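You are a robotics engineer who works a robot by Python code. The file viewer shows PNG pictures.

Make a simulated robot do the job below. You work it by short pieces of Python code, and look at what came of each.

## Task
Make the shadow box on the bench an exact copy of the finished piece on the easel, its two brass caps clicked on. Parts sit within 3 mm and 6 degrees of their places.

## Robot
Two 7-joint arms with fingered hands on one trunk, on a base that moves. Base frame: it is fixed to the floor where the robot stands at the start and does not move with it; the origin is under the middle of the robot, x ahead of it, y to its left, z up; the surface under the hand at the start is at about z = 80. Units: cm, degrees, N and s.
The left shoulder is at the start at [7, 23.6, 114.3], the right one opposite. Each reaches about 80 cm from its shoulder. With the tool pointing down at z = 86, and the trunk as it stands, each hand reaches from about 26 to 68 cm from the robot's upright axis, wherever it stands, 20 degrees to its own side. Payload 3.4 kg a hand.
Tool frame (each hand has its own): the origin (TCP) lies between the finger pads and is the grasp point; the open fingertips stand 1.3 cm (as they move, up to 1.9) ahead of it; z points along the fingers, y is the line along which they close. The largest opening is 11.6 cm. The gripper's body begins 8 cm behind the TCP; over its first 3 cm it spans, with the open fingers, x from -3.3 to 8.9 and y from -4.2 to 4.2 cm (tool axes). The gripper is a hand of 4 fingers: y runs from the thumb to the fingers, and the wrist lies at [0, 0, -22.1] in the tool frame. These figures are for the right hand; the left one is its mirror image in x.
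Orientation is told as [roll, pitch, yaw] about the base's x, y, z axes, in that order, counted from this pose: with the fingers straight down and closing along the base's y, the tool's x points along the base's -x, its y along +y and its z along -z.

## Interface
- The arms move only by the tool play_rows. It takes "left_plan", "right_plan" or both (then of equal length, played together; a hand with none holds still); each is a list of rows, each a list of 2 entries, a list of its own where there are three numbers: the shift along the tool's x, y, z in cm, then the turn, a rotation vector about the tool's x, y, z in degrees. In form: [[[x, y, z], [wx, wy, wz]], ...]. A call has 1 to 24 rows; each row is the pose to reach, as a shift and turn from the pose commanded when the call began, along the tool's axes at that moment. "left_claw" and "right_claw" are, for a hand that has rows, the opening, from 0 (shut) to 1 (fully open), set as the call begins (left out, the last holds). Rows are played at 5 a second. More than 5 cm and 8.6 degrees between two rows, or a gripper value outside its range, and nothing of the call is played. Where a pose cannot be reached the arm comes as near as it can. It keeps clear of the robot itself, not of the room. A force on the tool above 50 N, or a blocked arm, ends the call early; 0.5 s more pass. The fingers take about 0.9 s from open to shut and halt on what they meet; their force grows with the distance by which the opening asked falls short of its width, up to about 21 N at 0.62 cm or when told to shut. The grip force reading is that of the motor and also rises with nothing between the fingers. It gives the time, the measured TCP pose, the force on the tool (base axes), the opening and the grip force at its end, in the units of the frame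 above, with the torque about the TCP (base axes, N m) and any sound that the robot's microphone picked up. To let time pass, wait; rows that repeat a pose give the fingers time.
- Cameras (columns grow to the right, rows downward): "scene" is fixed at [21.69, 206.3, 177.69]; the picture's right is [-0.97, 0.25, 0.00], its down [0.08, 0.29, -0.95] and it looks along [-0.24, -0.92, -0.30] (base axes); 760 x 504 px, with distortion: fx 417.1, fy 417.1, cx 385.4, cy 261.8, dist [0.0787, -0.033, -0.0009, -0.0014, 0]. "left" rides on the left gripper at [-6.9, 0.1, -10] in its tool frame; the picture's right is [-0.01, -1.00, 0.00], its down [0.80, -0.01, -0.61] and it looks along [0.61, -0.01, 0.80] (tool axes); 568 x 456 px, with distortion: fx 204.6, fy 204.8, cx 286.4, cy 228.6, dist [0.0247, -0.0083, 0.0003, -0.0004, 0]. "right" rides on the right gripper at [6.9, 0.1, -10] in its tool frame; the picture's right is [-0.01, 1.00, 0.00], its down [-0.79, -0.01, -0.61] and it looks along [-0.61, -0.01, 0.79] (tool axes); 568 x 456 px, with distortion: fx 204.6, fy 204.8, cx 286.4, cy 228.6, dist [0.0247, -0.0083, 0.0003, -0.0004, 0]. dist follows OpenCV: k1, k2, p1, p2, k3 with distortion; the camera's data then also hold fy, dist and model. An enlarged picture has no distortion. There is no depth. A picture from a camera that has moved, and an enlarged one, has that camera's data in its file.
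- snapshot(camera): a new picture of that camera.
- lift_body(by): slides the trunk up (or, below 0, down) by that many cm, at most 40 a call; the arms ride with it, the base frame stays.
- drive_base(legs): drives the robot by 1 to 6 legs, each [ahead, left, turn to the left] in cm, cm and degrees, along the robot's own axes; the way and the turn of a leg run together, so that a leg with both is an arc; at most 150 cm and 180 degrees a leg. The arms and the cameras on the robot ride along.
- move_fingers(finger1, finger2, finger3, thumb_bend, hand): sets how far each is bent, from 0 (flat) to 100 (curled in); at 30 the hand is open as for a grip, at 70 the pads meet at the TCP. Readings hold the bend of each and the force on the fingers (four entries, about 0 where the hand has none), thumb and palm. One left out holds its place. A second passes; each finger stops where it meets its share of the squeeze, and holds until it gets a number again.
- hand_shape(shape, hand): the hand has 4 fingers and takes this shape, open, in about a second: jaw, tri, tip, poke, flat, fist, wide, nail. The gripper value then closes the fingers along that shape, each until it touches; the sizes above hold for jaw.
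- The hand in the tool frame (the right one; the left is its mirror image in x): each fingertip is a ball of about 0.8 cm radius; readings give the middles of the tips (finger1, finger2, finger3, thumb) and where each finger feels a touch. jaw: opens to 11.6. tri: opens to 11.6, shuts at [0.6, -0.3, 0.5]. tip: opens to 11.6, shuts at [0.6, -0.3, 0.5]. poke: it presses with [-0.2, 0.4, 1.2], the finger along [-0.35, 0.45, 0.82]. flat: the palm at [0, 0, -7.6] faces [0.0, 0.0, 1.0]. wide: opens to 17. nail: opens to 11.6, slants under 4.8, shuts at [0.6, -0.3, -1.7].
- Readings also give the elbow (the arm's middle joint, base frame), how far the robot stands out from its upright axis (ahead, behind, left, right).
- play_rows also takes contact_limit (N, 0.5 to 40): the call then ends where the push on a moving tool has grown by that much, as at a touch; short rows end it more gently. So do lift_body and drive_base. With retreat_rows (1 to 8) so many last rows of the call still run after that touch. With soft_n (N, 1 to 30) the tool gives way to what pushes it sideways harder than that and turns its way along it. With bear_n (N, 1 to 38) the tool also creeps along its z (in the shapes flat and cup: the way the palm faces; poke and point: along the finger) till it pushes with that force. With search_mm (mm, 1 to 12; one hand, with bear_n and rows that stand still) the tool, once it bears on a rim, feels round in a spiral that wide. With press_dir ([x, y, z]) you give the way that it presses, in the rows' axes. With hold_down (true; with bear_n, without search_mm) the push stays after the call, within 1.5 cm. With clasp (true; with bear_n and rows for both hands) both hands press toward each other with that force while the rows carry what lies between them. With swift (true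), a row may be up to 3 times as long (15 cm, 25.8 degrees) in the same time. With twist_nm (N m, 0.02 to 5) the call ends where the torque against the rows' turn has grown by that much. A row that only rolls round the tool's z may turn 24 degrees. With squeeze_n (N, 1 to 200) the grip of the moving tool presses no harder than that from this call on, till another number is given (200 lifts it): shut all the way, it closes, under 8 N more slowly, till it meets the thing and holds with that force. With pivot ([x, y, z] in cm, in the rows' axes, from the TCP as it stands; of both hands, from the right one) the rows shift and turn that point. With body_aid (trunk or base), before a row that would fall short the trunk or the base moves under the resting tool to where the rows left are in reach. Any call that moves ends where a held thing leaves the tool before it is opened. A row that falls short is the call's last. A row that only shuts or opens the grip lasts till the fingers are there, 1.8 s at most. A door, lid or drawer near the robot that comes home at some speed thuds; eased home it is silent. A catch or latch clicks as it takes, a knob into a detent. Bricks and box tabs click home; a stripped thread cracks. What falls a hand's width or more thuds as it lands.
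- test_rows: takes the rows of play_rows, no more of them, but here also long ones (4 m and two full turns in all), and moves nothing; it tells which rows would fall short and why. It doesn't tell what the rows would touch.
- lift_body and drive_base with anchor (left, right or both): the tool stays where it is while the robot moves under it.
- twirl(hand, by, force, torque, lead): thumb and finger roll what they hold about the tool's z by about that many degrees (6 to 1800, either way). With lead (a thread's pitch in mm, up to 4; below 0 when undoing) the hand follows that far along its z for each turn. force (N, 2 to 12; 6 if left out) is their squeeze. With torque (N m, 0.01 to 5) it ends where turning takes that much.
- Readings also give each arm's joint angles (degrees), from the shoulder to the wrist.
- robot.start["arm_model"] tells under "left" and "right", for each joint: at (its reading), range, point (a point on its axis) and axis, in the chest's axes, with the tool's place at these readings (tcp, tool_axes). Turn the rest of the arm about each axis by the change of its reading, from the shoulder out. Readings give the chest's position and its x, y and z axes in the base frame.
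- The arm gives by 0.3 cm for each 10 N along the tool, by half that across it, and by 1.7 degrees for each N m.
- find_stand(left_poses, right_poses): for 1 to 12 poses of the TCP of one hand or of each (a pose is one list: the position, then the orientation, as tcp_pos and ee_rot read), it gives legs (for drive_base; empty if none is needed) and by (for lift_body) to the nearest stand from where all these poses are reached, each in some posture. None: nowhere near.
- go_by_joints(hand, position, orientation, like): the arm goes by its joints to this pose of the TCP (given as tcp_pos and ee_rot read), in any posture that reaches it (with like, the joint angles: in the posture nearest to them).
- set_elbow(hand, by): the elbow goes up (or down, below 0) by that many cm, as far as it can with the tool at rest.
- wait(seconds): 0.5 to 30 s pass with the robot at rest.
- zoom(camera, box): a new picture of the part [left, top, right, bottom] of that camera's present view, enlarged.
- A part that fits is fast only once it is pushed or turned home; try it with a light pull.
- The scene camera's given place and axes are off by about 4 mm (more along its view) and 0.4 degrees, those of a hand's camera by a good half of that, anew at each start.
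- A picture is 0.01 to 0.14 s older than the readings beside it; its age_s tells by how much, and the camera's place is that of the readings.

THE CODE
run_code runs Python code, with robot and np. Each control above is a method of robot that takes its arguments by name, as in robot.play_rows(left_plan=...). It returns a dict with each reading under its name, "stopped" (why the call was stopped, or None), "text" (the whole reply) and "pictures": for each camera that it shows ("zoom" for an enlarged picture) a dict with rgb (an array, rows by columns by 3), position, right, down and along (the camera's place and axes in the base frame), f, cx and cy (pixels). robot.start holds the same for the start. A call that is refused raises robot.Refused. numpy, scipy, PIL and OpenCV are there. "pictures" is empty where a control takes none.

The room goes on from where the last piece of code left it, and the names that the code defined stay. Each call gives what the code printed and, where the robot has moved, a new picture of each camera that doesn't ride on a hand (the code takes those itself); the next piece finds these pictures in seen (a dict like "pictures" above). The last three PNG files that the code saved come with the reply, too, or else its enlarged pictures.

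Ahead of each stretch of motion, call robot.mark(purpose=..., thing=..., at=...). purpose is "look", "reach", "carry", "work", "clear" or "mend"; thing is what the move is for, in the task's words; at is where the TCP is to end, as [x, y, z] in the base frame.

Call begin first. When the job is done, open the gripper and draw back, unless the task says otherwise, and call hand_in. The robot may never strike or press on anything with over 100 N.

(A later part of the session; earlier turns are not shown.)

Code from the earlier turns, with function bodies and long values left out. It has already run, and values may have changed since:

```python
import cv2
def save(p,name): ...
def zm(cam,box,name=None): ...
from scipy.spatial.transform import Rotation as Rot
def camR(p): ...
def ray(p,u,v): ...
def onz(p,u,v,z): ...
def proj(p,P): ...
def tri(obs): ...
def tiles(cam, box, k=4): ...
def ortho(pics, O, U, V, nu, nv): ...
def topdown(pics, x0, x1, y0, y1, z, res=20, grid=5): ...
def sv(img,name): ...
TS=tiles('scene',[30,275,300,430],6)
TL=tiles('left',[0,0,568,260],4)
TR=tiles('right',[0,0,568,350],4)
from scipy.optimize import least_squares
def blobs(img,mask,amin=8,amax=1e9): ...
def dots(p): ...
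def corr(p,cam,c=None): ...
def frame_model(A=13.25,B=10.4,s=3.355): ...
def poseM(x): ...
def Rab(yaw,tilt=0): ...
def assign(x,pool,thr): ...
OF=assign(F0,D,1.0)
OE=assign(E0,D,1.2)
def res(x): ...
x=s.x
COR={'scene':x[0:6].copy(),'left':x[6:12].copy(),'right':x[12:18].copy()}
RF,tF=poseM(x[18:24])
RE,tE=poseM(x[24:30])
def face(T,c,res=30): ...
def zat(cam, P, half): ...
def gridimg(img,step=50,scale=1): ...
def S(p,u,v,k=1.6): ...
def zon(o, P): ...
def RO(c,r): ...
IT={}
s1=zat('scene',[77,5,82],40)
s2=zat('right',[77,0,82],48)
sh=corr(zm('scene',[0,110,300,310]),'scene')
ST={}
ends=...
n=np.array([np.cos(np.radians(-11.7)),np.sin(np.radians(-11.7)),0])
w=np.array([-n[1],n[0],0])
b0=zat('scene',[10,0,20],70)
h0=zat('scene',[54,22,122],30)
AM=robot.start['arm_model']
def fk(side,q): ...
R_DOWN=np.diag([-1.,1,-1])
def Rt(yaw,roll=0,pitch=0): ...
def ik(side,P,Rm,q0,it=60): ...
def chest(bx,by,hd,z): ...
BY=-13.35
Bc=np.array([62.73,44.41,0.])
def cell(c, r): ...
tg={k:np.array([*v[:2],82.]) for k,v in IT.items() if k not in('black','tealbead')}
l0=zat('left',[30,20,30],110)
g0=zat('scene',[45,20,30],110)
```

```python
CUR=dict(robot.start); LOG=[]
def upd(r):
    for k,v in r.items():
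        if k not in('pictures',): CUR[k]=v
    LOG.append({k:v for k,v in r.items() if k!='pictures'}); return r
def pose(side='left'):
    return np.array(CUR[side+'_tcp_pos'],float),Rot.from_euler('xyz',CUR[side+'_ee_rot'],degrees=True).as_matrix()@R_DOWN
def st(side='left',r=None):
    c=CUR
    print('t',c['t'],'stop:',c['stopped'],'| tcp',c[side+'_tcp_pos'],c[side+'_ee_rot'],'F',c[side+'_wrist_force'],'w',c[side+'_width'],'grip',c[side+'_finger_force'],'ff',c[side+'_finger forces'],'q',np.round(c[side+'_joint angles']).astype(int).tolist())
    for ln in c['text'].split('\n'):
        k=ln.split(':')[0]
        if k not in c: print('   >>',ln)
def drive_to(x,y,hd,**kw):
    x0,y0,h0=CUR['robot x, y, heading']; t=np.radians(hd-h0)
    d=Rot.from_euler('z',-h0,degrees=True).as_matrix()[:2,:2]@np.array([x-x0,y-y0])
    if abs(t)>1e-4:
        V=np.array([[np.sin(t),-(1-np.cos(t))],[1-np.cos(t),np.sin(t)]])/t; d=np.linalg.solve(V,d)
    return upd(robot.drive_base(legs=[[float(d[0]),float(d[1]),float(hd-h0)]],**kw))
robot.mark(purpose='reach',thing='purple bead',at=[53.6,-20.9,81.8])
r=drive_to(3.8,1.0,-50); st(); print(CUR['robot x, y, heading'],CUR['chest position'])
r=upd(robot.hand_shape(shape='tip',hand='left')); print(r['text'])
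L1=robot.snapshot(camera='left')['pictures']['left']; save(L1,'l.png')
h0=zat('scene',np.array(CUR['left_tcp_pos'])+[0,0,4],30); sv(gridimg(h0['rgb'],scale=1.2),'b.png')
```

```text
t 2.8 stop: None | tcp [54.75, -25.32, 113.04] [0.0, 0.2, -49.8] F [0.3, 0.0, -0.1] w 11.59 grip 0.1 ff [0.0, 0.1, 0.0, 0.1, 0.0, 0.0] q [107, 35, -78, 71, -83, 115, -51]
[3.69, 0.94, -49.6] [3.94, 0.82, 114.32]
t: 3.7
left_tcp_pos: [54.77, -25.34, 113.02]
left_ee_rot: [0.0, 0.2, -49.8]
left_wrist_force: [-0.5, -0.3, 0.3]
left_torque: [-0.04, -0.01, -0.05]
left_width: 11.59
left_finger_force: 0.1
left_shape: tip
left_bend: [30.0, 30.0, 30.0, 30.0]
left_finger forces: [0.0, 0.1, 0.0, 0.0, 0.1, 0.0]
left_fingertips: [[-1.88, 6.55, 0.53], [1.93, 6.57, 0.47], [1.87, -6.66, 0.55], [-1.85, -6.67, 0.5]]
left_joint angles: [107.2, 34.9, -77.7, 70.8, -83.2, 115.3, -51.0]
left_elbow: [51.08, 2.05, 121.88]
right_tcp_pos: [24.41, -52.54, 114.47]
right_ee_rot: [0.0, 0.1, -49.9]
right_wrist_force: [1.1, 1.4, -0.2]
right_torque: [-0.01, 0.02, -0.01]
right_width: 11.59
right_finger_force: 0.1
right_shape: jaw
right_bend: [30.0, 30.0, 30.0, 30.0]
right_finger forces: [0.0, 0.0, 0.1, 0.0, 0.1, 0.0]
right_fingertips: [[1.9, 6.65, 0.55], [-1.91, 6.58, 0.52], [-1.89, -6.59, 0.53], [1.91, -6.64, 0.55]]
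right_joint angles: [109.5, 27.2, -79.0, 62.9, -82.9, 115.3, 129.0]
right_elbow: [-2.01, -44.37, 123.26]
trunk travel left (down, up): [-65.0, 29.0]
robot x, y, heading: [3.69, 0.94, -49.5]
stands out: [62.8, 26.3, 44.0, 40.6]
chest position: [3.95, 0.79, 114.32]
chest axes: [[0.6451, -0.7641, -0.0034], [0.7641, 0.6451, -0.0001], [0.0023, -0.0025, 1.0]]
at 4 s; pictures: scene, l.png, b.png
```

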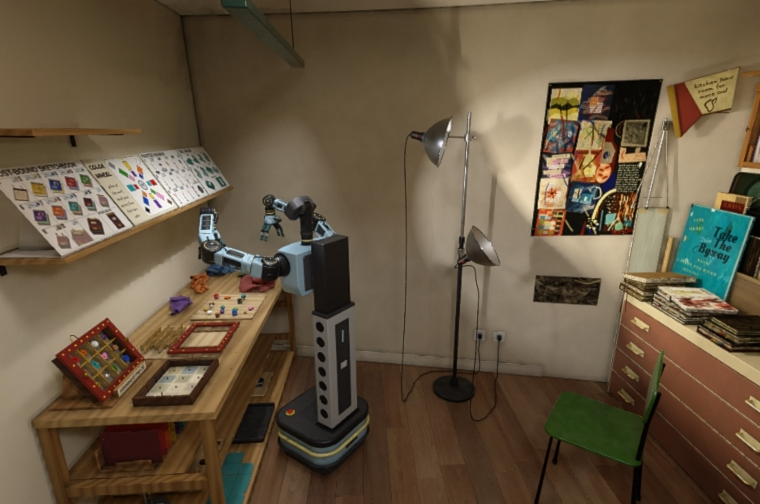

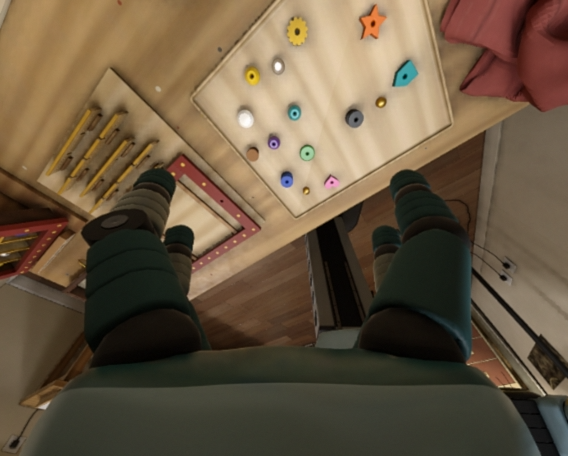

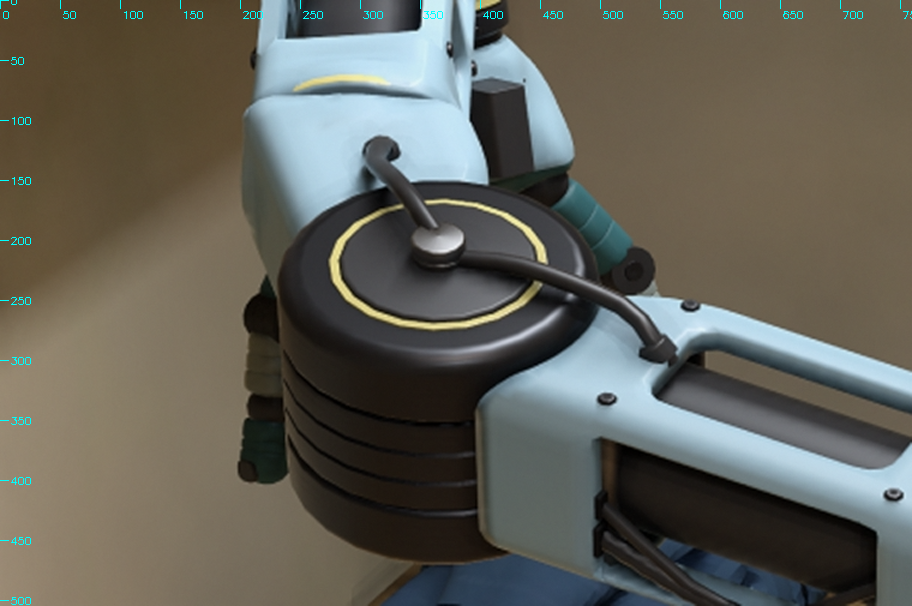

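```python
def rawzoom(cam,P,half,base=None):
    base=base or robot.snapshot(camera=cam)['pictures'][cam]
    u,v=proj(corr(base,cam),np.array(P,float)); H,W=base['rgb'].shape[:2]
    hw=half; hh=half*H/W
    u=min(max(u,hw),W-hw); v=min(max(v,hh),H-hh)
    return zm(cam,[float(u-hw),float(v-hh),float(u+hw),float(v+hh)])
def patch(p,C,half=2.5,res=60,yaw=0):
    # top-down patch centred on C; up = direction yaw
    y=np.radians(yaw); up=np.array([np.cos(y),np.sin(y),0]); rt=np.array([np.sin(y),-np.cos(y),0]); N=int(2*half*res)
    return ortho(p,np.array(C,float)+up*half-rt*half,rt/res,-up/res,N,N)
def sample(p,P):
    uv=proj(p,P).astype(np.float32); im=p.get('_f')
    if im is None: im=p['_f']=cv2.GaussianBlur(p['rgb'].astype(np.float32),(0,0),0.8)
    sh=uv.shape[:-1]; uv=uv.reshape(sh[0],-1,2)
    return cv2.remap(im,uv[...,0],uv[...,1],cv2.INTER_LINEAR,borderMode=cv2.BORDER_REPLICATE).reshape(*sh,3)
def circ(p,C,rads,rng=0.5,fitr=False):
    # best centre of concentric horizontal circles at height C[2]
    C=np.array(C,float); a=np.linspace(0,2*np.pi,48,endpoint=False); e=np.stack([np.cos(a),np.sin(a),0*a],1)
    def score(cs,sc=1.,dr=0.035):
        s=0
        for r in rads:
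            A=sample(p,cs[:,None,:]+e[None]*(r*sc-dr)); B=sample(p,cs[:,None,:]+e[None]*(r*sc+dr))
            g=np.linalg.norm(A-B,axis=-1); s=s+np.sqrt(g+2).mean(1)
        return s
    for rg_,stp in ((rng,0.03),(0.04,0.005)):
        g=np.arange(-rg_,rg_+1e-6,stp); cs=C+np.stack(np.meshgrid(g,g,[0]),-1).reshape(-1,3)
        s=score(cs); C=cs[s.argmax()]
    if fitr:
        scs=np.arange(0.85,1.16,0.01); return C,s.max(),scs[np.argmax([score(C[None],k)[0] for k in scs])]
    return C,s.max()
def sheet(ims,labels=None,cols=5):
    h,w_=ims[0].shape[:2]; rows=(len(ims)+cols-1)//cols; o=np.zeros((rows*h,min(cols,len(ims))*w_,3),np.uint8)
    for i,im in enumerate(ims):
        im=im.copy()
        if labels: cv2.putText(im,labels[i],(3,13),0,0.45,(0,255,255),1)
        o[i//cols*h:(i//cols+1)*h,i%cols*w_:(i%cols+1)*w_]=im
    return o
def ring(im,rads,res=60,col=(0,255,0),off=(0,0)):
    N=im.shape[0]
    for r in rads:
        for a in np.arange(0,360,15): 
            cv2.circle(im,(int(round(N/2+off[0]*res+r*res*np.cos(np.radians(a)))),int(round(N/2+off[1]*res+r*res*np.sin(np.radians(a))))),0,col,1)
    return im
RAD={'yellow':[.39],'purple':[.39],'tealbead':[.39],'gear':[.39],'star':[.39],'house':[.39],'heart':[.39],'green':[.39],'blue':[.39,1.3],'red':[.39,1.3],'black':[.39,1.3],'cork':[1.15],'white':[1.0],'thimble':[.5]}
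base=robot.snapshot(camera='left')['pictures']['left']
V1={}; ims=[]; lb=[]
for k in RAD:
    if k=='red': continue
    p=rawzoom('left',IT[k],47.5,base); q=corr(p,'left'); C,s,sc=circ(q,IT[k],RAD[k],0.6,True)
    V1[k]=(p,proj(q,C)); print(k,np.round(C-IT[k],2),round(s,1),round(sc,2)); ims.append(ring(patch(q,C,2.2,50),RAD[k],50)); lb.append(k)
sv(sheet(ims,lb),'a.png')
TL1=tiles('left',[0,120,290,290],4)
```

```text
yellow [-0.05 -0.03  0.  ] 7.6 0.9
purple [-0.02 -0.04  0.  ] 11.7 1.01
tealbead [-0.02 -0.05  0.  ] 11.3 1.02
gear [-0.11 -0.01  0.  ] 12.0 1.03
star [-0.09 -0.05  0.  ] 8.1 0.97
house [-0.14  0.02  0.  ] 7.9 0.95
heart [-0.07  0.04  0.  ] 8.9 0.91
green [-0.02  0.02  0.  ] 12.0 1.02
blue [-0.02  0.03  0.  ] 17.9 1.0
black [-0.05  0.02  0.  ] 19.6 1.0
cork [-0.06 -0.02  0.  ] 7.1 1.01
white [ 0.01 -0.04  0.  ] 6.8 0.99
thimble [-0.02  0.01  0.  ] 13.4 1.0
at 4 s; pictures: a.png
```

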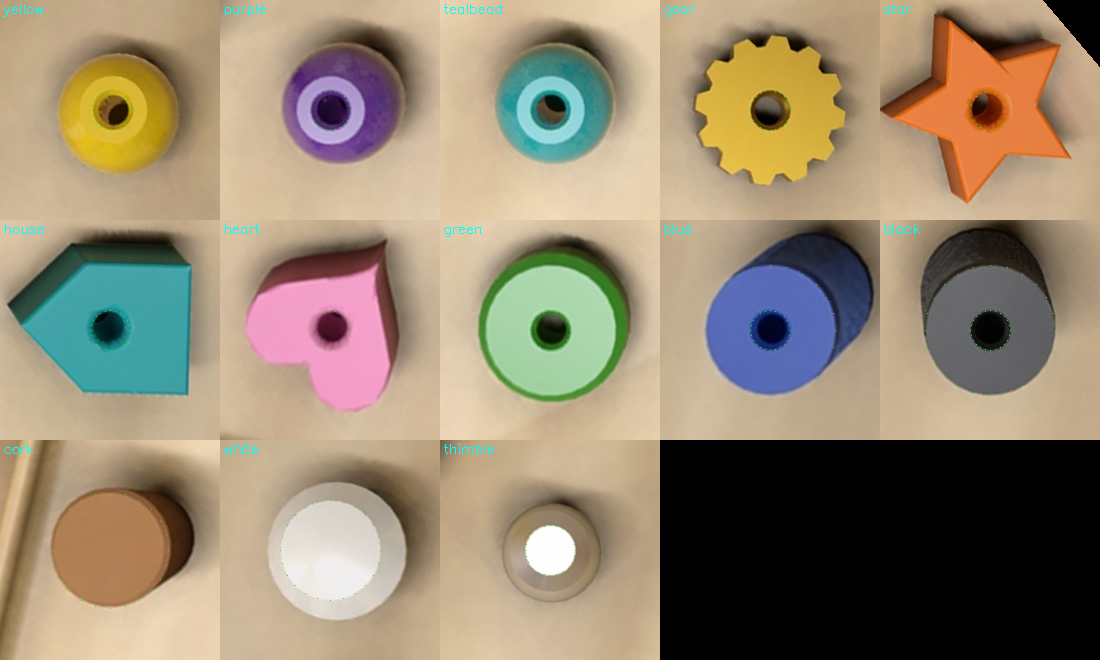

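```python
def yaw_of(side='left'): return CUR[side+'_ee_rot'][2]
def path_rows(side,wps,n=None,vmax=4.5,wmax=8.0,rad=6.0,ease=True):
    # wps: list of (x,y,z,yaw[,roll,pitch]); yaw is continuous from the present one (use near())
    P0,R0_=pose(side); e=CUR[side+'_ee_rot']
    K=[np.r_[P0,e[2],e[0],e[1]]]+[np.r_[w_,np.zeros(6-len(w_))] for w_ in wps]
    K=np.array(K,float); pts=[K[0]]
    for i in range(1,len(K)-1):
        a,b,c=K[i-1],K[i],K[i+1]; la=np.linalg.norm((b-a)[:3]); lc=np.linalg.norm((c-b)[:3])
        fa=min(0.5,rad/max(la,1e-6)); fc=min(0.5,rad/max(lc,1e-6)); p0=b+(a-b)*fa; p2=b+(c-b)*fc
        for t in np.linspace(0,1,12): pts.append((1-t)**2*p0+2*t*(1-t)*b+t*t*p2)
    pts.append(K[-1]); pts=np.array(pts); d=np.diff(pts,axis=0)
    cost=np.maximum(np.linalg.norm(d[:,:3],axis=1)/vmax,np.linalg.norm(d[:,3:],axis=1)/wmax)+1e-9; s=np.r_[0,np.cumsum(cost)]
    def prof(N):
        v=np.ones(N)
        if ease and N>=3:
            v=np.minimum(1,np.minimum((np.arange(N)+1)/2.2,(N-np.arange(N))/2.6))
        return v
    N=n or 1
    while prof(N).sum()<s[-1]: N+=1
    v=prof(N); ss=np.cumsum(v)/v.sum()*s[-1]
    Q=np.stack([np.interp(ss,s,pts[:,j]) for j in range(6)],1)
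    return Q
def to_rows(side,Q):
    P0,R0_=pose(side)
    return [[(R0_.T@(q[:3]-P0)).round(4).tolist(),np.degrees(Rot.from_matrix(R0_.T@Rt(q[3],q[4],q[5])).as_rotvec()).round(3).tolist()] for q in Q]
def near(y,side='left'):
    y0=yaw_of(side); return y0+(y-y0+180)%360-180
def go(wps,side='left',claw=None,n=None,vmax=4.5,wmax=8.0,rad=6.0,ease=True,test=False,hold=0,**kw):
    Q=path_rows(side,wps,n,vmax,wmax,rad,ease)
    if hold: Q=np.vstack([Q]+[Q[-1:]]*hold)
    if test:
        if len(Q)>24: Q=Q[np.linspace(0,len(Q)-1,24).astype(int)]
        return robot.test_rows(**{side+'_plan':to_rows(side,Q)})['text']
    k=int(np.ceil(len(Q)/24))
    for part in np.array_split(Q,k):
        a={side+'_plan':to_rows(side,part)}
        if claw is not None: a[side+'_claw']=float(claw)
        r=upd(robot.play_rows(**a,**kw))
        if r['stopped']: break
    return r
def op(cm): return float(np.clip(cm/11.6,0,1))
wp=[(53.56,-20.93,92,-20)]
print(go(wp,test=True))
robot.mark(purpose='reach',thing='purple bead',at=[53.6,-20.9,81.8])
r=go(wp,claw=op(4.0)); print(r['text'])
L2=robot.snapshot(camera='left')['pictures']['left']; save(L2,'l.png')
h0=zat('scene',np.array(CUR['left_tcp_pos'])+[0,0,2],30); sv(gridimg(h0['rgb'],scale=1.2),'b.png')
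```

```text
every row is in reach
left fingertips at the last pose, as now bent (base frame): [[57.5, -15.4, 91.6], [54.0, -14.1, 91.5], [49.4, -26.5, 91.6], [53.0, -27.8, 91.6]]
t: 6.3
left_tcp_pos: [53.59, -20.89, 92.07]
left_ee_rot: [0.1, 0.0, -19.8]
left_wrist_force: [0.0, 0.5, -0.6]
left_torque: [0.01, 0.02, -0.01]
left_width: 3.87
left_finger_force: 0.0
left_shape: tip
left_bend: [56.0, 56.0, 56.0, 57.0]
left_finger forces: [0.0, 0.0, 0.0, 0.1, 0.0, 0.0]
left_fingertips: [[-1.88, 2.83, 0.46], [1.87, 2.85, 0.54], [1.95, -2.74, 0.54], [-1.91, -2.87, 0.44]]
left_joint angles: [93.0, 53.3, -93.8, 99.8, -88.7, 88.3, -13.6]
left_elbow: [53.65, 9.73, 115.31]
right_tcp_pos: [24.43, -52.51, 114.48]
right_ee_rot: [-0.1, 0.1, -49.9]
right_wrist_force: [0.2, -0.3, 0.2]
right_torque: [0.0, 0.01, 0.0]
right_width: 11.59
right_finger_force: 0.1
right_shape: jaw
right_bend: [30.0, 30.0, 30.0, 30.0]
right_finger forces: [0.1, 0.1, 0.0, 0.0, 0.1, 0.0]
right_fingertips: [[1.9, 6.65, 0.55], [-1.91, 6.58, 0.52], [-1.89, -6.59, 0.53], [1.91, -6.64, 0.55]]
right_joint angles: [109.4, 27.3, -79.0, 63.0, -82.9, 115.2, 129.1]
right_elbow: [-2.17, -44.16, 123.45]
left joints allow a turn about the tool's z of: [150.0, -180.0]
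trunk travel left (down, up): [-65.0, 29.0]
robot x, y, heading: [3.69, 0.94, -49.5]
stands out: [59.4, 26.3, 50.5, 40.6]
chest position: [3.9, 0.74, 114.47]
chest axes: [[0.645, -0.7642, -0.0032], [0.7642, 0.645, -0.0004], [0.0024, -0.0022, 1.0]]
at 6 s; pictures: scene, l.png, b.png
```

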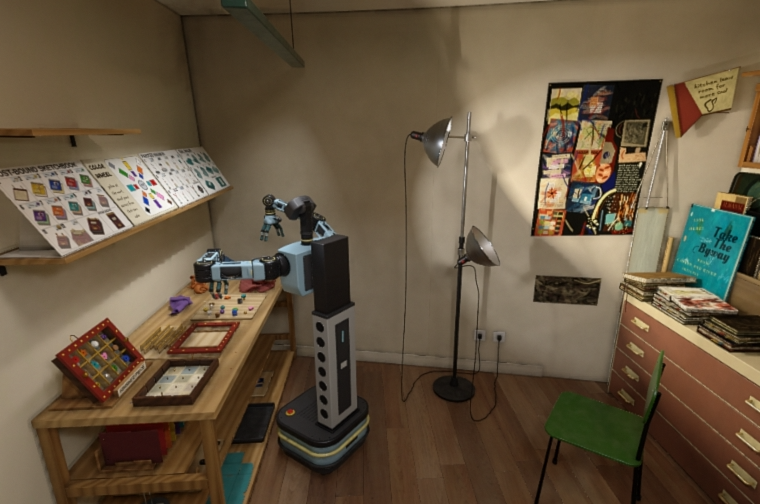

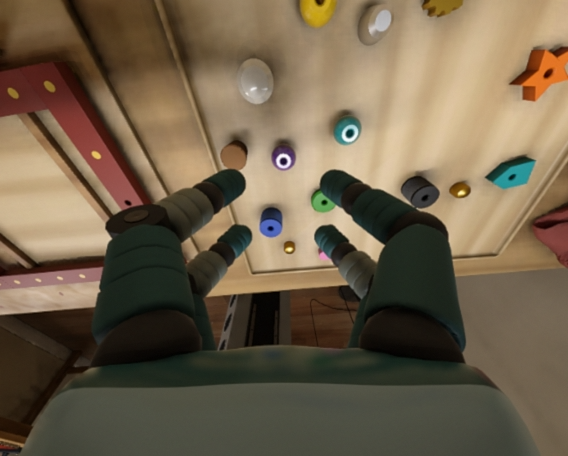

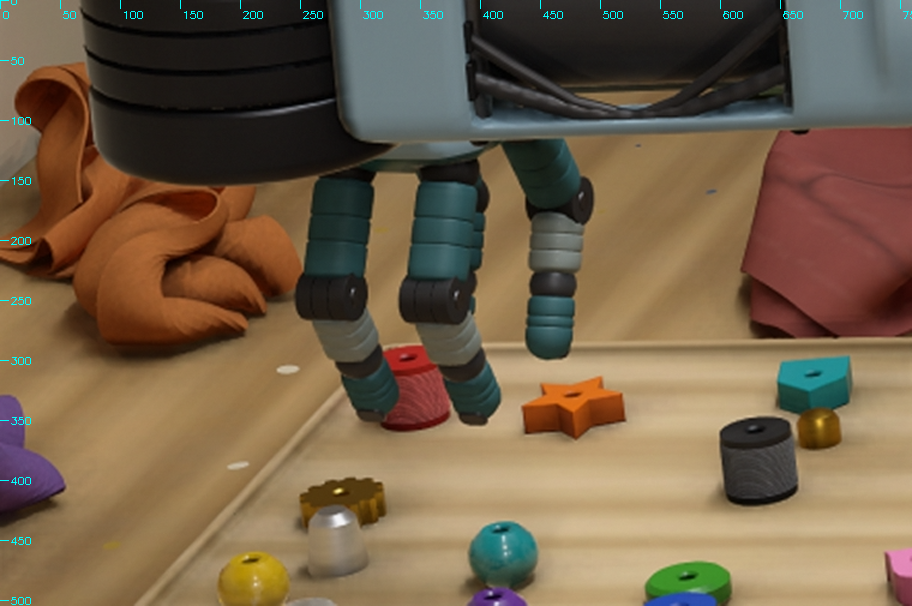

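```python
P_,R_=pose(); T2=[corr(p,'left') for p in tiles('left',[60,130,500,360],3)]
def fplane(T,xp,res=50):
    # columns: -y (as in the picture), rows: tool z from -9 (top) to 2
    im=ortho(T,P_+R_@np.array([xp,8,-9]),R_@np.array([0,-1,0])/res,R_@np.array([0,0,1])/res,16*res,11*res).copy()
    for y in range(-7,8):
        for z in range(-8,2): cv2.drawMarker(im,((8-y)*res,(z+9)*res),(0,255,255),cv2.MARKER_CROSS,4,1)
        cv2.putText(im,str(y),((8-y)*res-5,12),0,0.4,(0,255,255),1)
    for z in range(-8,2): cv2.putText(im,str(z),(2,(z+9)*res+4),0,0.4,(0,255,255),1)
    for t in CUR['left_fingertips']:
        if abs(t[0]-xp)<1: cv2.circle(im,(int((8-t[1])*res),int((t[2]+9)*res)),int(.8*res),(255,0,0),1)
    return im
sv(fplane(T2,-1.9),'a.png'); sv(fplane(T2,1.9),'b.png')
Pr,Rr_=pose('right'); h1=zat('scene',Pr+[0,0,4],22); sv(h1['rgb'],'c.png')
```

```text
at 6 s; pictures: a.png, b.png, c.png
```

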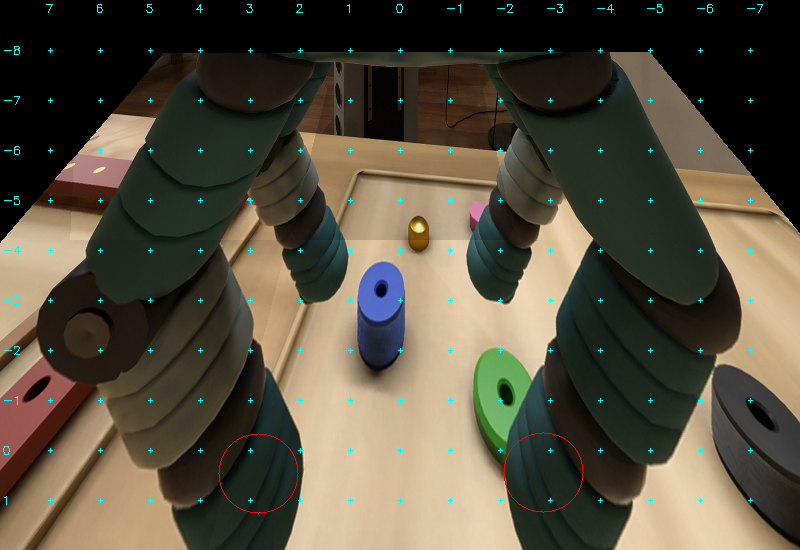

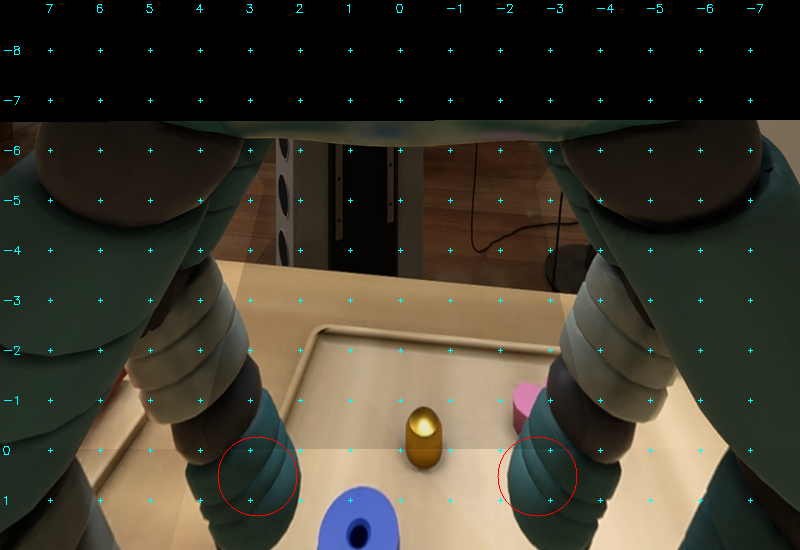

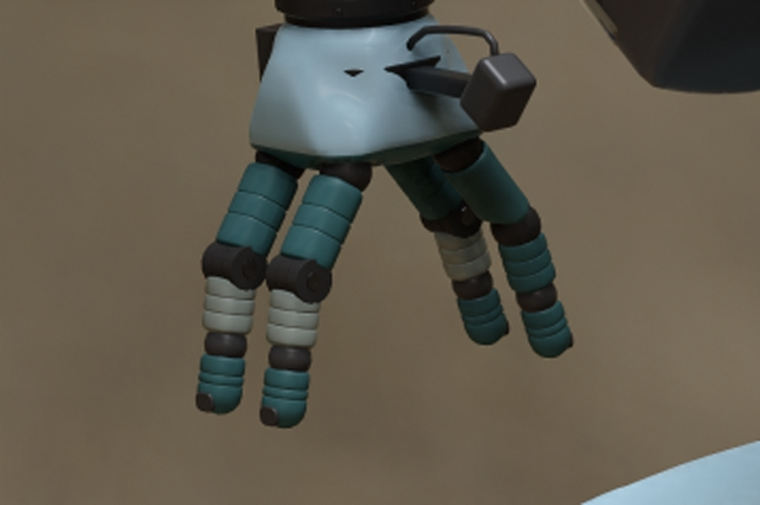

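```python
def lite(p): return {k:v for k,v in p.items() if k not in('rgb','_f','raw')}
VW=[]   # dict(cam, obs=[(pic,u,v,id,sigma_px)])
PT={k:IT[k].copy() for k in RAD}
def fdots(T,cam,Rf=None,tf=None,thr=0.6,pre='F'):
    M=frame_model(*FM)@(RF if Rf is None else Rf).T+(tF if tf is None else tf); out={}
    for p in T:
        q=corr(p,cam)
        for u,v,a in dots(p):
            o,d=ray(q,u,v); e=np.linalg.norm(np.cross(M-o,d),axis=1)
            if e.min()<thr: out[int(e.argmin())]=(lite(p),u,v,(pre,int(e.argmin())),0.6)
    return list(out.values())
FM=x[30:33].copy()
def tobs(T,cam,names):
    out=[]
    for k in names:
        best=None
        for p in T:
            q=corr(p,cam); u,v=proj(q,PT[k]); H,W=p['rgb'].shape[:2]; m=min(u,v,W-u,H-v)
            if best is None or m>best[0]: best=(m,p,q)
        if best[0]<30: continue
        C,s=circ(best[2],PT[k],RAD[k],0.3); u,v=proj(best[2],C); out.append((lite(best[1]),u,v,k,1.0))
        print(cam,k,np.round(C-PT[k],2)[:2],round(s,1),end=' | ')
    print(); return out
VW.append(dict(cam='scene',obs=[(lite(p),u,v,('F',i),0.4) for c,p,u,v,i in OF if c=='scene']+[(lite(p),u,v,('E',i),0.4) for c,p,u,v,i in OE if c=='scene']+tobs(TS,'scene',['blue','red','black','cork','green','purple','star'])))
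VW.append(dict(cam='right',obs=[(lite(p),u,v,('F',i),0.4) for c,p,u,v,i in OF if c=='right']+[(lite(p),u,v,('E',i),0.4) for c,p,u,v,i in OE if c=='right']+tobs(TR,'right',[k for k in RAD if k!='heart'])))
VW.append(dict(cam='left',obs=fdots(TL,'left')+tobs(TL,'left',['blue','green','cork','purple','white','heart'])))
VW.append(dict(cam='left',obs=fdots(TL1,'left')+[(lite(p),uv[0],uv[1],k,1.0) for k,(p,uv) in V1.items() if k not in('yellow',)]))
TL2=tiles('left',[0,0,568,290],3)
VW.append(dict(cam='left',obs=fdots(TL2,'left')+tobs(TL2,'left',['blue','cork','purple','white','tealbead','thimble','black','house','star'])))
print([len(v['obs']) for v in VW])
XF=x[18:24].copy(); XE=x[24:30].copy()
def BA(verbose=True):
    global FM,XF,XE,RF,tF,RE,tE
    names=[k for k in PT if sum(any(o[3]==k for o in v['obs']) for v in VW)>=2]; nv=len(VW)
    pre=[]
    for v in VW:
        ob=[o for o in v['obs'] if isinstance(o[3],tuple) or o[3] in names]
        xy=[]
        for p,u,v_,k,sg in ob:
            o_,d=ray(p,u,v_); d=camR(p)@d; xy.append((d[0]/d[2],d[1]/d[2],p['f']/sg))
        pre.append((v['cam'],np.array(ob[0][0]['position']),camR(ob[0][0]),[o[3] for o in ob],np.array(xy)))
    def f(x):
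        cs={'scene':x[0:6],'left':x[6:12],'right':x[12:18]}; M=frame_model(*x[30:33]); r=[]
        W={}
        for tag,ps in (('F',x[18:24]),('E',x[24:30])):
            R,t=poseM(ps); A=M@R.T+t
            for i in range(len(A)): W[(tag,i)]=A[i]
        X=x[33:33+3*len(names)].reshape(-1,3)
        for i,k in enumerate(names): W[k]=X[i]
        dv=x[33+3*len(names):].reshape(-1,6)
        for j,(cam,pos,R,ids,xy) in enumerate(pre):
            c=cs[cam]+dv[j]; Q=(np.array([W[k] for k in ids])-pos-R.T@c[:3])@(Rot.from_rotvec(np.radians(c[3:])).as_matrix()@R).T
            r.append(((Q[:,:2]/Q[:,2:]-xy[:,:2])*xy[:,2:]).ravel())
            r.append(dv[j]/(np.array([.04]*3+[.07]*3) if cam!='scene' else 1e-3))
        r+=[x[0:6]/[.3,.3,.5,.3,.3,.3],x[6:12]/[.17,.17,.2,.2,.2,.2],x[12:18]/[.17,.17,.2,.2,.2,.2]]
        R,t=poseM(x[18:24]); r.append(R[:2,2]/0.0005); R,t=poseM(x[24:30]); r.append([R[2,0]/0.0005])
        return np.concatenate(r)
    x0=np.r_[COR['scene'],COR['left'],COR['right'],XF,XE,FM,np.concatenate([PT[k] for k in names]),np.zeros(6*nv)]
    s=least_squares(f,x0,loss='soft_l1',x_scale='jac',max_nfev=40); x=s.x
    COR['scene'],COR['left'],COR['right']=x[0:6].copy(),x[6:12].copy(),x[12:18].copy(); XF,XE,FM=x[18:24].copy(),x[24:30].copy(),x[30:33].copy()
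    RF,tF=poseM(XF); RE,tE=poseM(XE)
    for i,k in enumerate(names): PT[k]=x[33+3*i:36+3*i].copy()
    sd=np.sqrt(np.diag(np.linalg.inv(s.jac.T@s.jac)))
    if verbose:
        print('rms',np.sqrt(np.mean(s.fun**2)).round(2)); 
        for k in COR: print(k,np.round(COR[k],3))
        print('sd left',np.round(sd[6:12],3)); print('frame',np.round(tF,2),np.round(FM,3)); print('views',np.round(x[33+3*len(names):].reshape(-1,6),2).tolist())
BA()
for k in PT: print(k,np.round(PT[k],2))
```

```text
scene blue [ 0.05 -0.07] 8.1 | scene red [ 0.05 -0.02] 7.1 | scene black [0.05 0.08] 7.3 | scene cork [ 0.08 -0.06] 4.0 | scene green [0.02 0.  ] 3.6 | scene purple [-0.31 -0.18] 3.8 | scene star [ 0.08 -0.02] 3.9 | 
right yellow [ 0.   -0.01] 6.4 | right purple [ 0.02 -0.03] 7.1 | right tealbead [ 0.04 -0.05] 6.6 | right gear [-0.01  0.01] 5.3 | right star [ 0.01 -0.06] 6.9 | right house [-0.04 -0.05] 6.8 | right green [0.02 0.  ] 7.4 | right blue [0.01 0.03] 17.0 | right red [ 0.04 -0.05] 12.3 | right black [0.01 0.01] 14.3 | right cork [-0.02  0.05] 5.7 | right white [ 0.05 -0.01] 5.8 | right thimble [0.07 0.02] 5.0 | 
left blue [-0.04 -0.05] 13.7 | left green [-0.06 -0.07] 5.6 | left cork [0.03 0.  ] 5.2 | left purple [-0.04 -0.09] 6.1 | left white [ 0.01 -0.03] 6.2 | left heart [-0.11 -0.11] 7.1 | 
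left blue [0.11 0.04] 17.0 | left cork [0.11 0.02] 6.4 | left purple [ 0.14 -0.05] 14.9 | left white [ 0.19 -0.05] 4.1 | left tealbead [ 0.15 -0.09] 14.4 | left thimble [ 0.16 -0.02] 8.9 | left black [ 0.11 -0.02] 14.7 | left house [ 0.02 -0.08] 6.9 | left star [ 0.11 -0.06] 7.2 | 
[51, 50, 16, 18, 12]
rms 0.93
scene [ 0.345  0.022 -0.013 -0.027 -0.026 -0.069]
left [ 0.155  0.018  0.31   0.215 -0.121 -0.29 ]
right [ 0.256  0.1   -0.074 -0.141  0.021 -0.143]
sd left [0.122 0.119 0.153 0.088 0.083 0.1  ]
frame [57.67  8.83 82.84] [13.144 10.138  3.332]
views [[0.0, 0.0, -0.0, -0.0, -0.0, -0.0], [0.01, 0.0, -0.0, -0.01, 0.0, -0.01], [0.02, -0.01, 0.0, -0.0, 0.03, -0.07], [-0.01, 0.0, -0.02, -0.0, -0.02, 0.06], [0.0, 0.01, 0.03, 0.02, -0.03, -0.02]]
yellow [ 62.46 -26.58  82.71]
purple [ 53.6  -20.84  82.72]
tealbead [ 53.94 -27.08  82.72]
gear [ 60.44 -34.92  81.67]
star [ 52.83 -42.55  81.74]
house [ 43.84 -42.28  81.79]
heart [ 39.04 -22.55  81.77]
green [ 47.28 -23.48  81.6 ]
blue [ 46.96 -16.86  83.2 ]
red [ 58.97 -44.49  83.17]
black [ 45.35 -33.31  83.21]
cork [ 55.44 -16.62  82.97]
white [ 59.92 -20.83  82.91]
thimble [ 60.09 -30.11  82.85]
at 6 s; pictures: 138_zoom.png, 139_zoom.png, 140_zoom.png
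```

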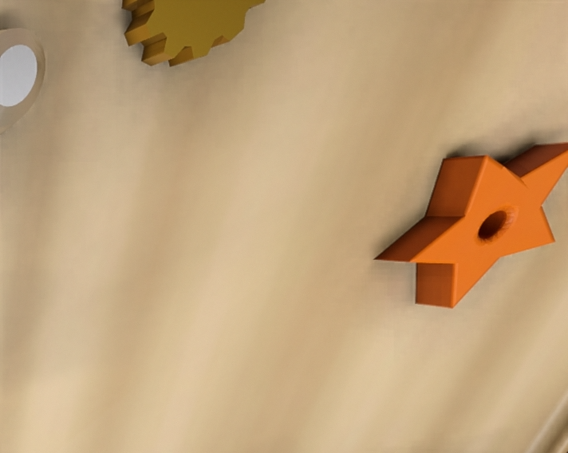

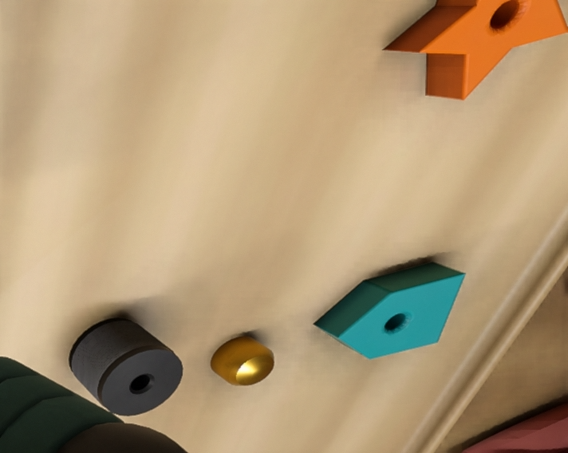

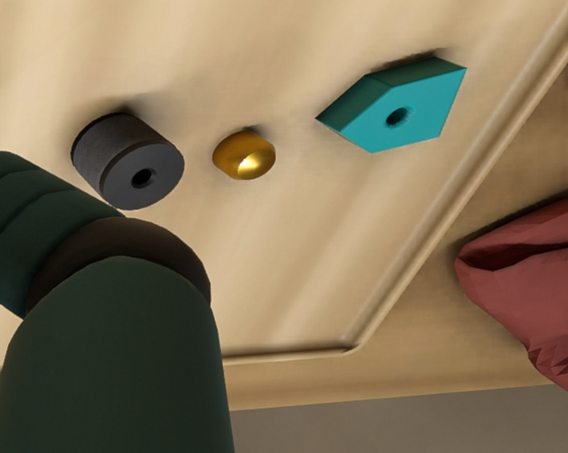

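```python
GP=np.array([1.9,0,0.5])
def tcp_for(G,psi,tau,gp=None):
    return np.array(G,float)-Rt(psi,0,tau)@(GP if gp is None else gp)
def W(G,psi,tau,gp=None): return (*tcp_for(G,psi,tau,gp),psi,0,tau)
def chk(G,psi,tau,base=None,side='left',q0=None,z=None):
    bx,by,hd=base or CUR['robot x, y, heading']; c,Rc=chest(bx+0.2,by-0.15,hd,z or CUR['chest position'][2])
    q,e,pts=ik(side,Rc.T@(tcp_for(G,psi,tau)-c),Rc.T@Rt(psi,0,tau),q0 or CUR[side+'_joint angles'])
    return np.round(q).astype(int).tolist(),round(float(e),1),np.round(Rc@pts[3]+c).tolist(),round(float(np.linalg.norm(pts[5]-pts[1])),1)
CELL={'red':(0,0),'star':(1,0),'white':(2,0),'purple':(3,0),'gear':(0,1),'house':(1,1),'heart':(2,1),'cork':(3,1),'yellow':(0,2),'thimble':(1,2),'green':(2,2),'blue':(3,2)}
PS={'red':225,'star':180,'white':180,'purple':135,'gear':270,'house':180,'heart':180,'cork':90,'yellow':315,'thimble':0,'green':0,'blue':45}
for k in CELL:
    print(k,chk(cell(*CELL[k])+[0,0,82.2],PS[k]+BY,22))
print(chk([55.44,-16.62,82],76.65,22))
print(go([W([55.44,-16.62,89],76.65,22),W([55.44,-16.62,82],76.65,22)],test=True))
sv(np.zeros((8,8,3),np.uint8),'a.png')
```

```text
red ([70, 121, -115, 65, -68, 37, -250], 0.0, [37.0, 36.0, 117.0], 51.7)
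star ([83, 129, -115, 67, -57, 46, -310], 0.0, [34.0, 38.0, 115.0], 51.3)
white ([67, 131, -112, 86, -55, 33, -299], 0.0, [33.0, 37.0, 120.0], 46.3)
purple ([71, 125, -112, 77, -42, 51, 8], 0.0, [36.0, 37.0, 118.0], 48.9)
gear ([48, 118, -108, 73, -74, 41, -190], 0.0, [40.0, 34.0, 121.0], 50.0)
house ([77, 138, -117, 77, -53, 42, -315], 0.0, [29.0, 38.0, 117.0], 48.8)
heart ([63, 140, -116, 94, -49, 29, -308], 0.0, [30.0, 37.0, 122.0], 43.5)
cork ([68, 119, -115, 64, -37, 70, -40], 0.0, [39.0, 35.0, 117.0], 52.0)
yellow ([51, 112, -112, 59, -64, 59, -159], 0.0, [42.0, 33.0, 119.0], 53.0)
thimble ([53, 103, -116, 44, -48, 77, -127], 0.0, [44.0, 32.0, 116.0], 55.7)
green ([39, 112, -99, 68, -52, 70, -113], 0.0, [43.0, 32.0, 120.0], 51.1)
blue ([49, 117, -107, 71, -40, 71, -77], 0.0, [40.0, 34.0, 120.0], 50.3)
([57, 77, -75, 109, -93, 56, 65], 0.0, [51.0, 22.0, 110.0], 38.3)
every row is in reach
left fingertips at the last pose, as now bent (base frame): [[53.5, -12.6, 80.5], [52.6, -16.1, 82.0], [58.1, -17.4, 82.0], [58.9, -14.0, 80.5]]
at 6 s; pictures: scene, a.png
```

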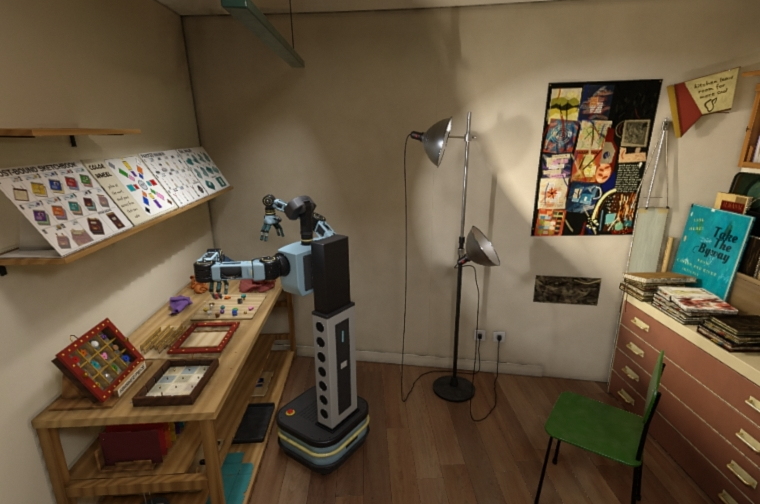

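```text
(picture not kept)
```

```python
ZT=80.6; ZB=80.86
HT={'yellow':2.1,'purple':2.1,'tealbead':2.1,'gear':1.0,'star':1.2,'house':1.2,'heart':1.2,'green':1.0,'blue':2.6,'red':2.6,'black':2.6,'cork':2.35,'white':2.3,'thimble':2.25,'cap1':1.3,'cap2':1.3}
RR={'yellow':1.2,'purple':1.2,'tealbead':1.2,'gear':1.5,'star':2.0,'house':1.95,'heart':1.75,'green':1.5,'blue':1.3,'red':1.3,'black':1.3,'cork':1.15,'white':1.4,'thimble':1.05,'cap1':.8,'cap2':.8}
PT['cap1']=IT['cap1']+[0.02,0.08,0]; PT['cap2']=IT['cap2']+[0.02,0.08,0]
ON={k:'tray' for k in HT}
def finger_pts(Y):
    b=np.array([2.7,-8.2]); t=np.array([Y,0.5]); L1,L2=4.92,4.77; d=np.linalg.norm(t-b); e=(t-b)/d
    a=(L1*L1-L2*L2+d*d)/(2*d); h=np.sqrt(max(L1*L1-a*a,0)); k=b+e*a+np.array([e[1],-e[0]])*h
    P=[(*(t+(k-t)*s),0.8+0.15*s) for s in np.linspace(0,1,10)]+[(*(k+(b-k)*s),1.15) for s in np.linspace(0,1,5)]
    return np.array(P)
def hand_pts(Yp,Yi,s):
    out=[]
    for xx,Y in ((1.9*s,Yp),(-1.9*s,Yi)):
        F=finger_pts(Y)
        for sg in (1,-1): out.append(np.c_[np.full(len(F),xx),F[:,0]*sg,F[:,1],F[:,2]])
    out.append(np.array([(a,b,-9,1.2) for a in (-2.3,0,2.3) for b in (-3.2,0,3.2)]+[(-8.2,0,-11,2.2),(3.8,0,-12.5,2.0),(0,0,-15,4),(0,0,-22,6)]))
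    return np.vstack(out)
def sd_box(Q,c,h):
    d=np.abs(Q-c)-h; return np.linalg.norm(np.maximum(d,0),axis=1)+np.minimum(d.max(1),0)
def sd_cyl(Q,xy,r,z0,z1):
    d=np.c_[np.linalg.norm(Q[:,:2]-xy[:2],axis=1)-r,np.abs(Q[:,2]-(z0+z1)/2)-(z1-z0)/2]; return np.linalg.norm(np.maximum(d,0),axis=1)+np.minimum(d.max(1),0)
def boxpt(a,b,z=0): 
    y=np.radians(BY); return np.array([Bc[0],Bc[1],0])+np.array([np.sin(y),-np.cos(y),0])*a+np.array([np.cos(y),np.sin(y),0])*b+[0,0,z]
def clear(G,psi,tau,s,Yp,Yi,skip,on=None):
    on=on or ON; R=Rt(psi,0,tau); H=hand_pts(Yp,Yi,s); Q=(H[:,:3]-[1.9*s,0,.5])@R.T+G; r=H[:,3]; o={}
    for k,wh in on.items():
        if k==skip: continue
        c,z0=(PT[k],ZT) if wh=='tray' else (cell(*CELL[k]),ZB) if k in CELL else (None,0)
        if c is None: continue
        o[k]=((np.linalg.norm(Q-[c[0],c[1],z0+1.05],axis=1)-1.2 if k in('yellow','purple','tealbead') else sd_cyl(Q,c,RR[k],z0,z0+HT[k]))-r).min()
    Qb=(Q-[Bc[0],Bc[1],0])@Rab(BY)
    o['wall']=min((sd_box(Qb,np.array(c),np.array(h))-r).min() for c,h in [((0,9.62,82),(13.3,.7,1.9)),((0,-9.62,82),(13.3,.7,1.9)),((12.62,0,82),(.7,10.3,1.9)),((-12.62,0,82),(.7,10.3,1.9))])
    o['post']=min((sd_cyl(Qb,np.array([a,0]),.25,83,85.9)-r).min() for a in (-13,13))
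    o['pins']=min((sd_cyl(Q,cell(*CELL[k]),.25,80,81.8)-r).min() for k in CELL if k!=skip)
    Qe=(Q-tE)@RE; o['easel']=min((sd_box(Qe,np.array([0,0,-2]),np.array([15,12,3.3]))-r).min(),(sd_box(Qe*0+(Q-[tE[0],tE[1],0])@Rab(-11.9),np.array([0,-6,82]),np.array([16,5.5,3.5]))-r).min())
    Qf=(Q-tF)@RF; o['frame']=(sd_box(Qf,np.array([0,0,-1]),np.array([14.5,11.5,1]))-r).min()
    o['floor']=(Q[30:,2]-r[30:]).min()-ZT+0.5
    k=min(o,key=o.get); return round(float(o[k]),2),k
HG={'yellow':1.1,'purple':1.1,'gear':.87,'star':.9,'house':.9,'heart':.9,'green':.87,'blue':1.9,'red':1.9,'cork':1.5,'white':1.6,'thimble':1.1}
YG={'yellow':2.0,'purple':2.0,'gear':2.25,'star':1.85,'house':2.1,'heart':2.35,'green':2.3,'blue':2.1,'red':2.1,'cork':1.9,'white':2.2,'thimble':1.8}
allin={k:'box' for k in CELL}
print('direction = side the wrist leans to, from the box top direction; all other cells filled')
for k in CELL:
    line=k+': '
    for tau in (0,15,30,45,55):
        res_=[]
        for d in range(0,360,15):
            psi=d+BY+180; c=clear(cell(*CELL[k])+[0,0,ZB+HG[k]+0.1],psi,-tau,1,YG[k]+0.3,YG[k]+0.3,k,allin); res_.append((c[0],d,c[1]))
        b=max(res_); line+='| t%d %s '%(tau,b)
    print(line)
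sv(np.zeros((8,8,3),np.uint8),'a.png')
```

```text
direction = side the wrist leans to, from the box top direction; all other cells filled
red: | t0 (-0.08, 45, 'wall') | t15 (-0.32, 45, 'wall') | t30 (0.06, 225, 'wall') | t45 (0.42, 225, 'wall') | t55 (0.42, 225, 'wall') 
star: | t0 (0.33, 0, 'house') | t15 (0.55, 0, 'red') | t30 (0.59, 0, 'wall') | t45 (-0.11, 180, 'wall') | t55 (0.5, 180, 'wall') 
white: | t0 (0.77, 0, 'star') | t15 (0.76, 0, 'star') | t30 (0.74, 0, 'star') | t45 (0.57, 180, 'wall') | t55 (0.81, 195, 'purple') 
purple: | t0 (-0.74, 315, 'white') | t15 (-0.64, 315, 'wall') | t30 (-0.74, 240, 'wall') | t45 (0.05, 135, 'wall') | t55 (-0.13, 135, 'white') 
gear: | t0 (0.29, 90, 'red') | t15 (0.31, 90, 'red') | t30 (0.4, 90, 'red') | t45 (-0.14, 270, 'wall') | t55 (0.48, 270, 'wall') 
house: | t0 (0.7, 0, 'heart') | t15 (0.69, 180, 'heart') | t30 (0.91, 165, 'gear') | t45 (0.76, 150, 'gear') | t55 (0.6, 180, 'heart') 
heart: | t0 (0.35, 180, 'house') | t15 (0.49, 345, 'cork') | t30 (0.9, 315, 'house') | t45 (0.69, 240, 'green') | t55 (0.58, 90, 'white') 
cork: | t0 (0.62, 270, 'heart') | t15 (0.82, 270, 'blue') | t30 (0.84, 270, 'blue') | t45 (0.47, 90, 'wall') | t55 (0.97, 90, 'blue') 
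yellow: | t0 (-0.46, 135, 'thimble') | t15 (-0.64, 135, 'wall') | t30 (-0.74, 330, 'wall') | t45 (0.05, 315, 'wall') | t55 (0.06, 315, 'thimble') 
thimble: | t0 (0.29, 180, 'house') | t15 (0.74, 180, 'house') | t30 (0.7, 180, 'wall') | t45 (0.08, 0, 'wall') | t55 (0.67, 0, 'wall') 
green: | t0 (0.26, 180, 'blue') | t15 (0.28, 180, 'blue') | t30 (0.37, 180, 'blue') | t45 (-0.14, 0, 'wall') | t55 (0.48, 0, 'wall') 
blue: | t0 (-0.3, 225, 'cork') | t15 (-0.32, 225, 'wall') | t30 (0.06, 45, 'wall') | t45 (0.42, 45, 'wall') | t55 (0.42, 45, 'wall')
at 6 s; pictures: a.png
```

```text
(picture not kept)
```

```python
def wrap(a): return (a+180)%360-180
def chk2(G,lean,tau,base=None,z=None):
    q,e,el,d=chk(G,lean+180,-tau,base,z=z); q[6]=int(wrap(q[6])); return q,e,el,d
PL={'red':(225,48),'purple':(135,48),'yellow':(315,48),'blue':(45,45),'star':(0,15),'white':(0,15),'gear':(90,15),'cork':(270,20),'thimble':(180,20),'green':(180,20),'house':(180,20),'heart':(180,20)}
for k,(d,t) in PL.items():
    print(k,d,t,chk2(cell(*CELL[k])+[0,0,82.2],d+BY,t))
for k in ('star','white'): print(k,'alt',chk2(cell(*CELL[k])+[0,0,82.2],180+BY,55))
print('gear alt',chk2(cell(0,1)+[0,0,82.2],270+BY,55))
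for k in PL:
    t=PL[k][1]; G=np.array([*PT[k][:2],ZT+HG[k]]); out=[]
    for d in range(0,360,30):
        c=clear(G,d+180,-t,1,YG[k]+0.5,YG[k]+0.5,k); q,e,el,dd=chk2(G,d,t)
        if c[0]>0.2 and e<0.3 and dd<56: out.append((d,c[0],q[5],q[6],int(dd)))
    print(k,out)
sv(np.zeros((8,8,3),np.uint8),'a.png')
```

```text
red 225 48 ([88, 133, -119, 80, -136, 24, -21], 0.0, [31.0, 38.0, 114.0], 47.8)
purple 135 48 ([99, 133, -119, 68, -34, 62, 173], 0.0, [32.0, 38.0, 111.0], 51.1)
yellow 315 48 ([30, 103, -100, 58, -80, 68, 38], 0.0, [45.0, 30.0, 117.0], 53.3)
blue 45 45 ([59, 102, -122, 47, -31, 100, 94], 0.0, [44.0, 32.0, 115.0], 55.2)
star 0 15 ([46, 84, -131, 11, -18, 84, 43], 0.4, [48.0, 27.0, 110.0], 58.0)
white 0 15 ([50, 103, -95, 51, -59, 77, 67], 0.0, [45.0, 31.0, 117.0], 54.5)
gear 90 15 ([103, 105, -139, 14, -42, 85, 122], 3.5, [44.0, 32.0, 111.0], 58.0)
cork 270 20 ([35, 128, -90, 106, -91, 45, 23], 0.0, [39.0, 33.0, 126.0], 39.5)
thimble 180 20 ([73, 142, -115, 80, -52, 43, -135], 0.0, [28.0, 38.0, 119.0], 47.8)
green 180 20 ([58, 143, -114, 98, -46, 30, -130], 0.0, [29.0, 37.0, 124.0], 42.4)
house 180 20 ([79, 133, -112, 72, -59, 48, -128], 0.0, [32.0, 38.0, 117.0], 50.2)
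heart 180 20 ([65, 136, -110, 90, -57, 36, -118], 0.0, [31.0, 37.0, 121.0], 45.0)
star alt ([8, 105, -119, 72, -80, -62, -45], 0.0, [45.0, 30.0, 119.0], 50.1)
white alt ([17, 115, -115, 90, -82, -53, -59], 0.0, [43.0, 31.0, 123.0], 45.0)
gear alt ([21, 112, -96, 85, -125, 47, 52], 0.0, [44.0, 31.0, 122.0], 46.3)
red [(90, 1.02, 33, -115, 54), (120, 1.57, 39, -36, 51), (150, 3.0, 58, 1, 53)]
purple [(90, 0.39, 22, -92, 35), (180, 0.57, 94, 47, 37), (210, 0.41, 99, 62, 45), (240, 1.44, 107, 69, 52)]
yellow [(90, 0.87, 30, -121, 45), (120, 0.43, 40, -42, 40), (210, 0.91, 93, 40, 53)]
blue [(0, 1.74, 89, 162, 47), (30, 2.05, 66, -177, 42), (60, 1.91, 38, -148, 35), (90, 1.22, 26, -69, 28), (150, 2.1, 90, 20, 26), (180, 1.82, 97, 60, 32), (210, 1.74, 100, 75, 39), (240, 1.36, 105, 87, 45), (270, 1.08, 109, 100, 49), (300, 1.64, 109, 118, 51), (330, 1.83, 102, 139, 50)]
star []
white [(30, 0.41, 77, -167, 48), (60, 0.82, 70, -134, 46), (90, 0.59, 67, -98, 44), (120, 1.62, 68, -62, 43), (150, 0.31, 73, -27, 43), (180, 1.58, 79, 4, 44), (210, 0.93, 84, 31, 46), (240, 1.23, 88, 57, 48), (300, 0.48, 91, 107, 51), (330, 0.41, 89, 133, 51)]
gear [(90, 1.55, 66, -108, 55), (120, 1.55, 65, -71, 54), (150, 0.41, 69, -37, 54)]
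cork [(0, 0.63, 84, 167, 46), (60, 0.76, 65, -130, 40), (120, 0.32, 64, -51, 36), (150, 0.21, 74, -16, 36), (210, 1.35, 89, 44, 40), (240, 0.74, 93, 68, 43), (270, 1.65, 95, 91, 45), (300, 0.84, 94, 115, 47)]
thimble [(30, 0.64, 80, -178, 55), (60, 0.6, 68, -141, 52), (90, 0.82, 61, -101, 50)]
green [(0, 0.79, 79, -179, 45), (30, 0.76, 70, -148, 42), (60, 1.87, 63, -112, 39), (90, 1.54, 63, -72, 37), (120, 1.31, 69, -34, 36), (150, 0.93, 77, 1, 37), (180, 0.61, 84, 32, 39), (210, 0.58, 88, 57, 42), (270, 1.67, 93, 102, 47), (300, 0.23, 91, 126, 47), (330, 0.29, 86, 152, 47)]
house [(60, 1.68, 64, -119, 53), (90, 1.9, 60, -78, 51), (120, 1.9, 64, -40, 51), (150, 0.69, 71, -10, 53)]
heart [(0, 1.25, 75, -164, 40), (30, 1.9, 68, -132, 37), (60, 1.9, 64, -94, 34), (90, 1.9, 67, -55, 32), (120, 1.53, 75, -17, 32), (150, 0.89, 81, 18, 33), (180, 1.14, 85, 48, 36), (210, 0.24, 88, 72, 39), (240, 1.9, 90, 94, 41), (270, 0.42, 91, 117, 43), (300, 0.73, 88, 141, 43), (330, 1.0, 82, 167, 42)]
at 6 s; pictures: a.png
```

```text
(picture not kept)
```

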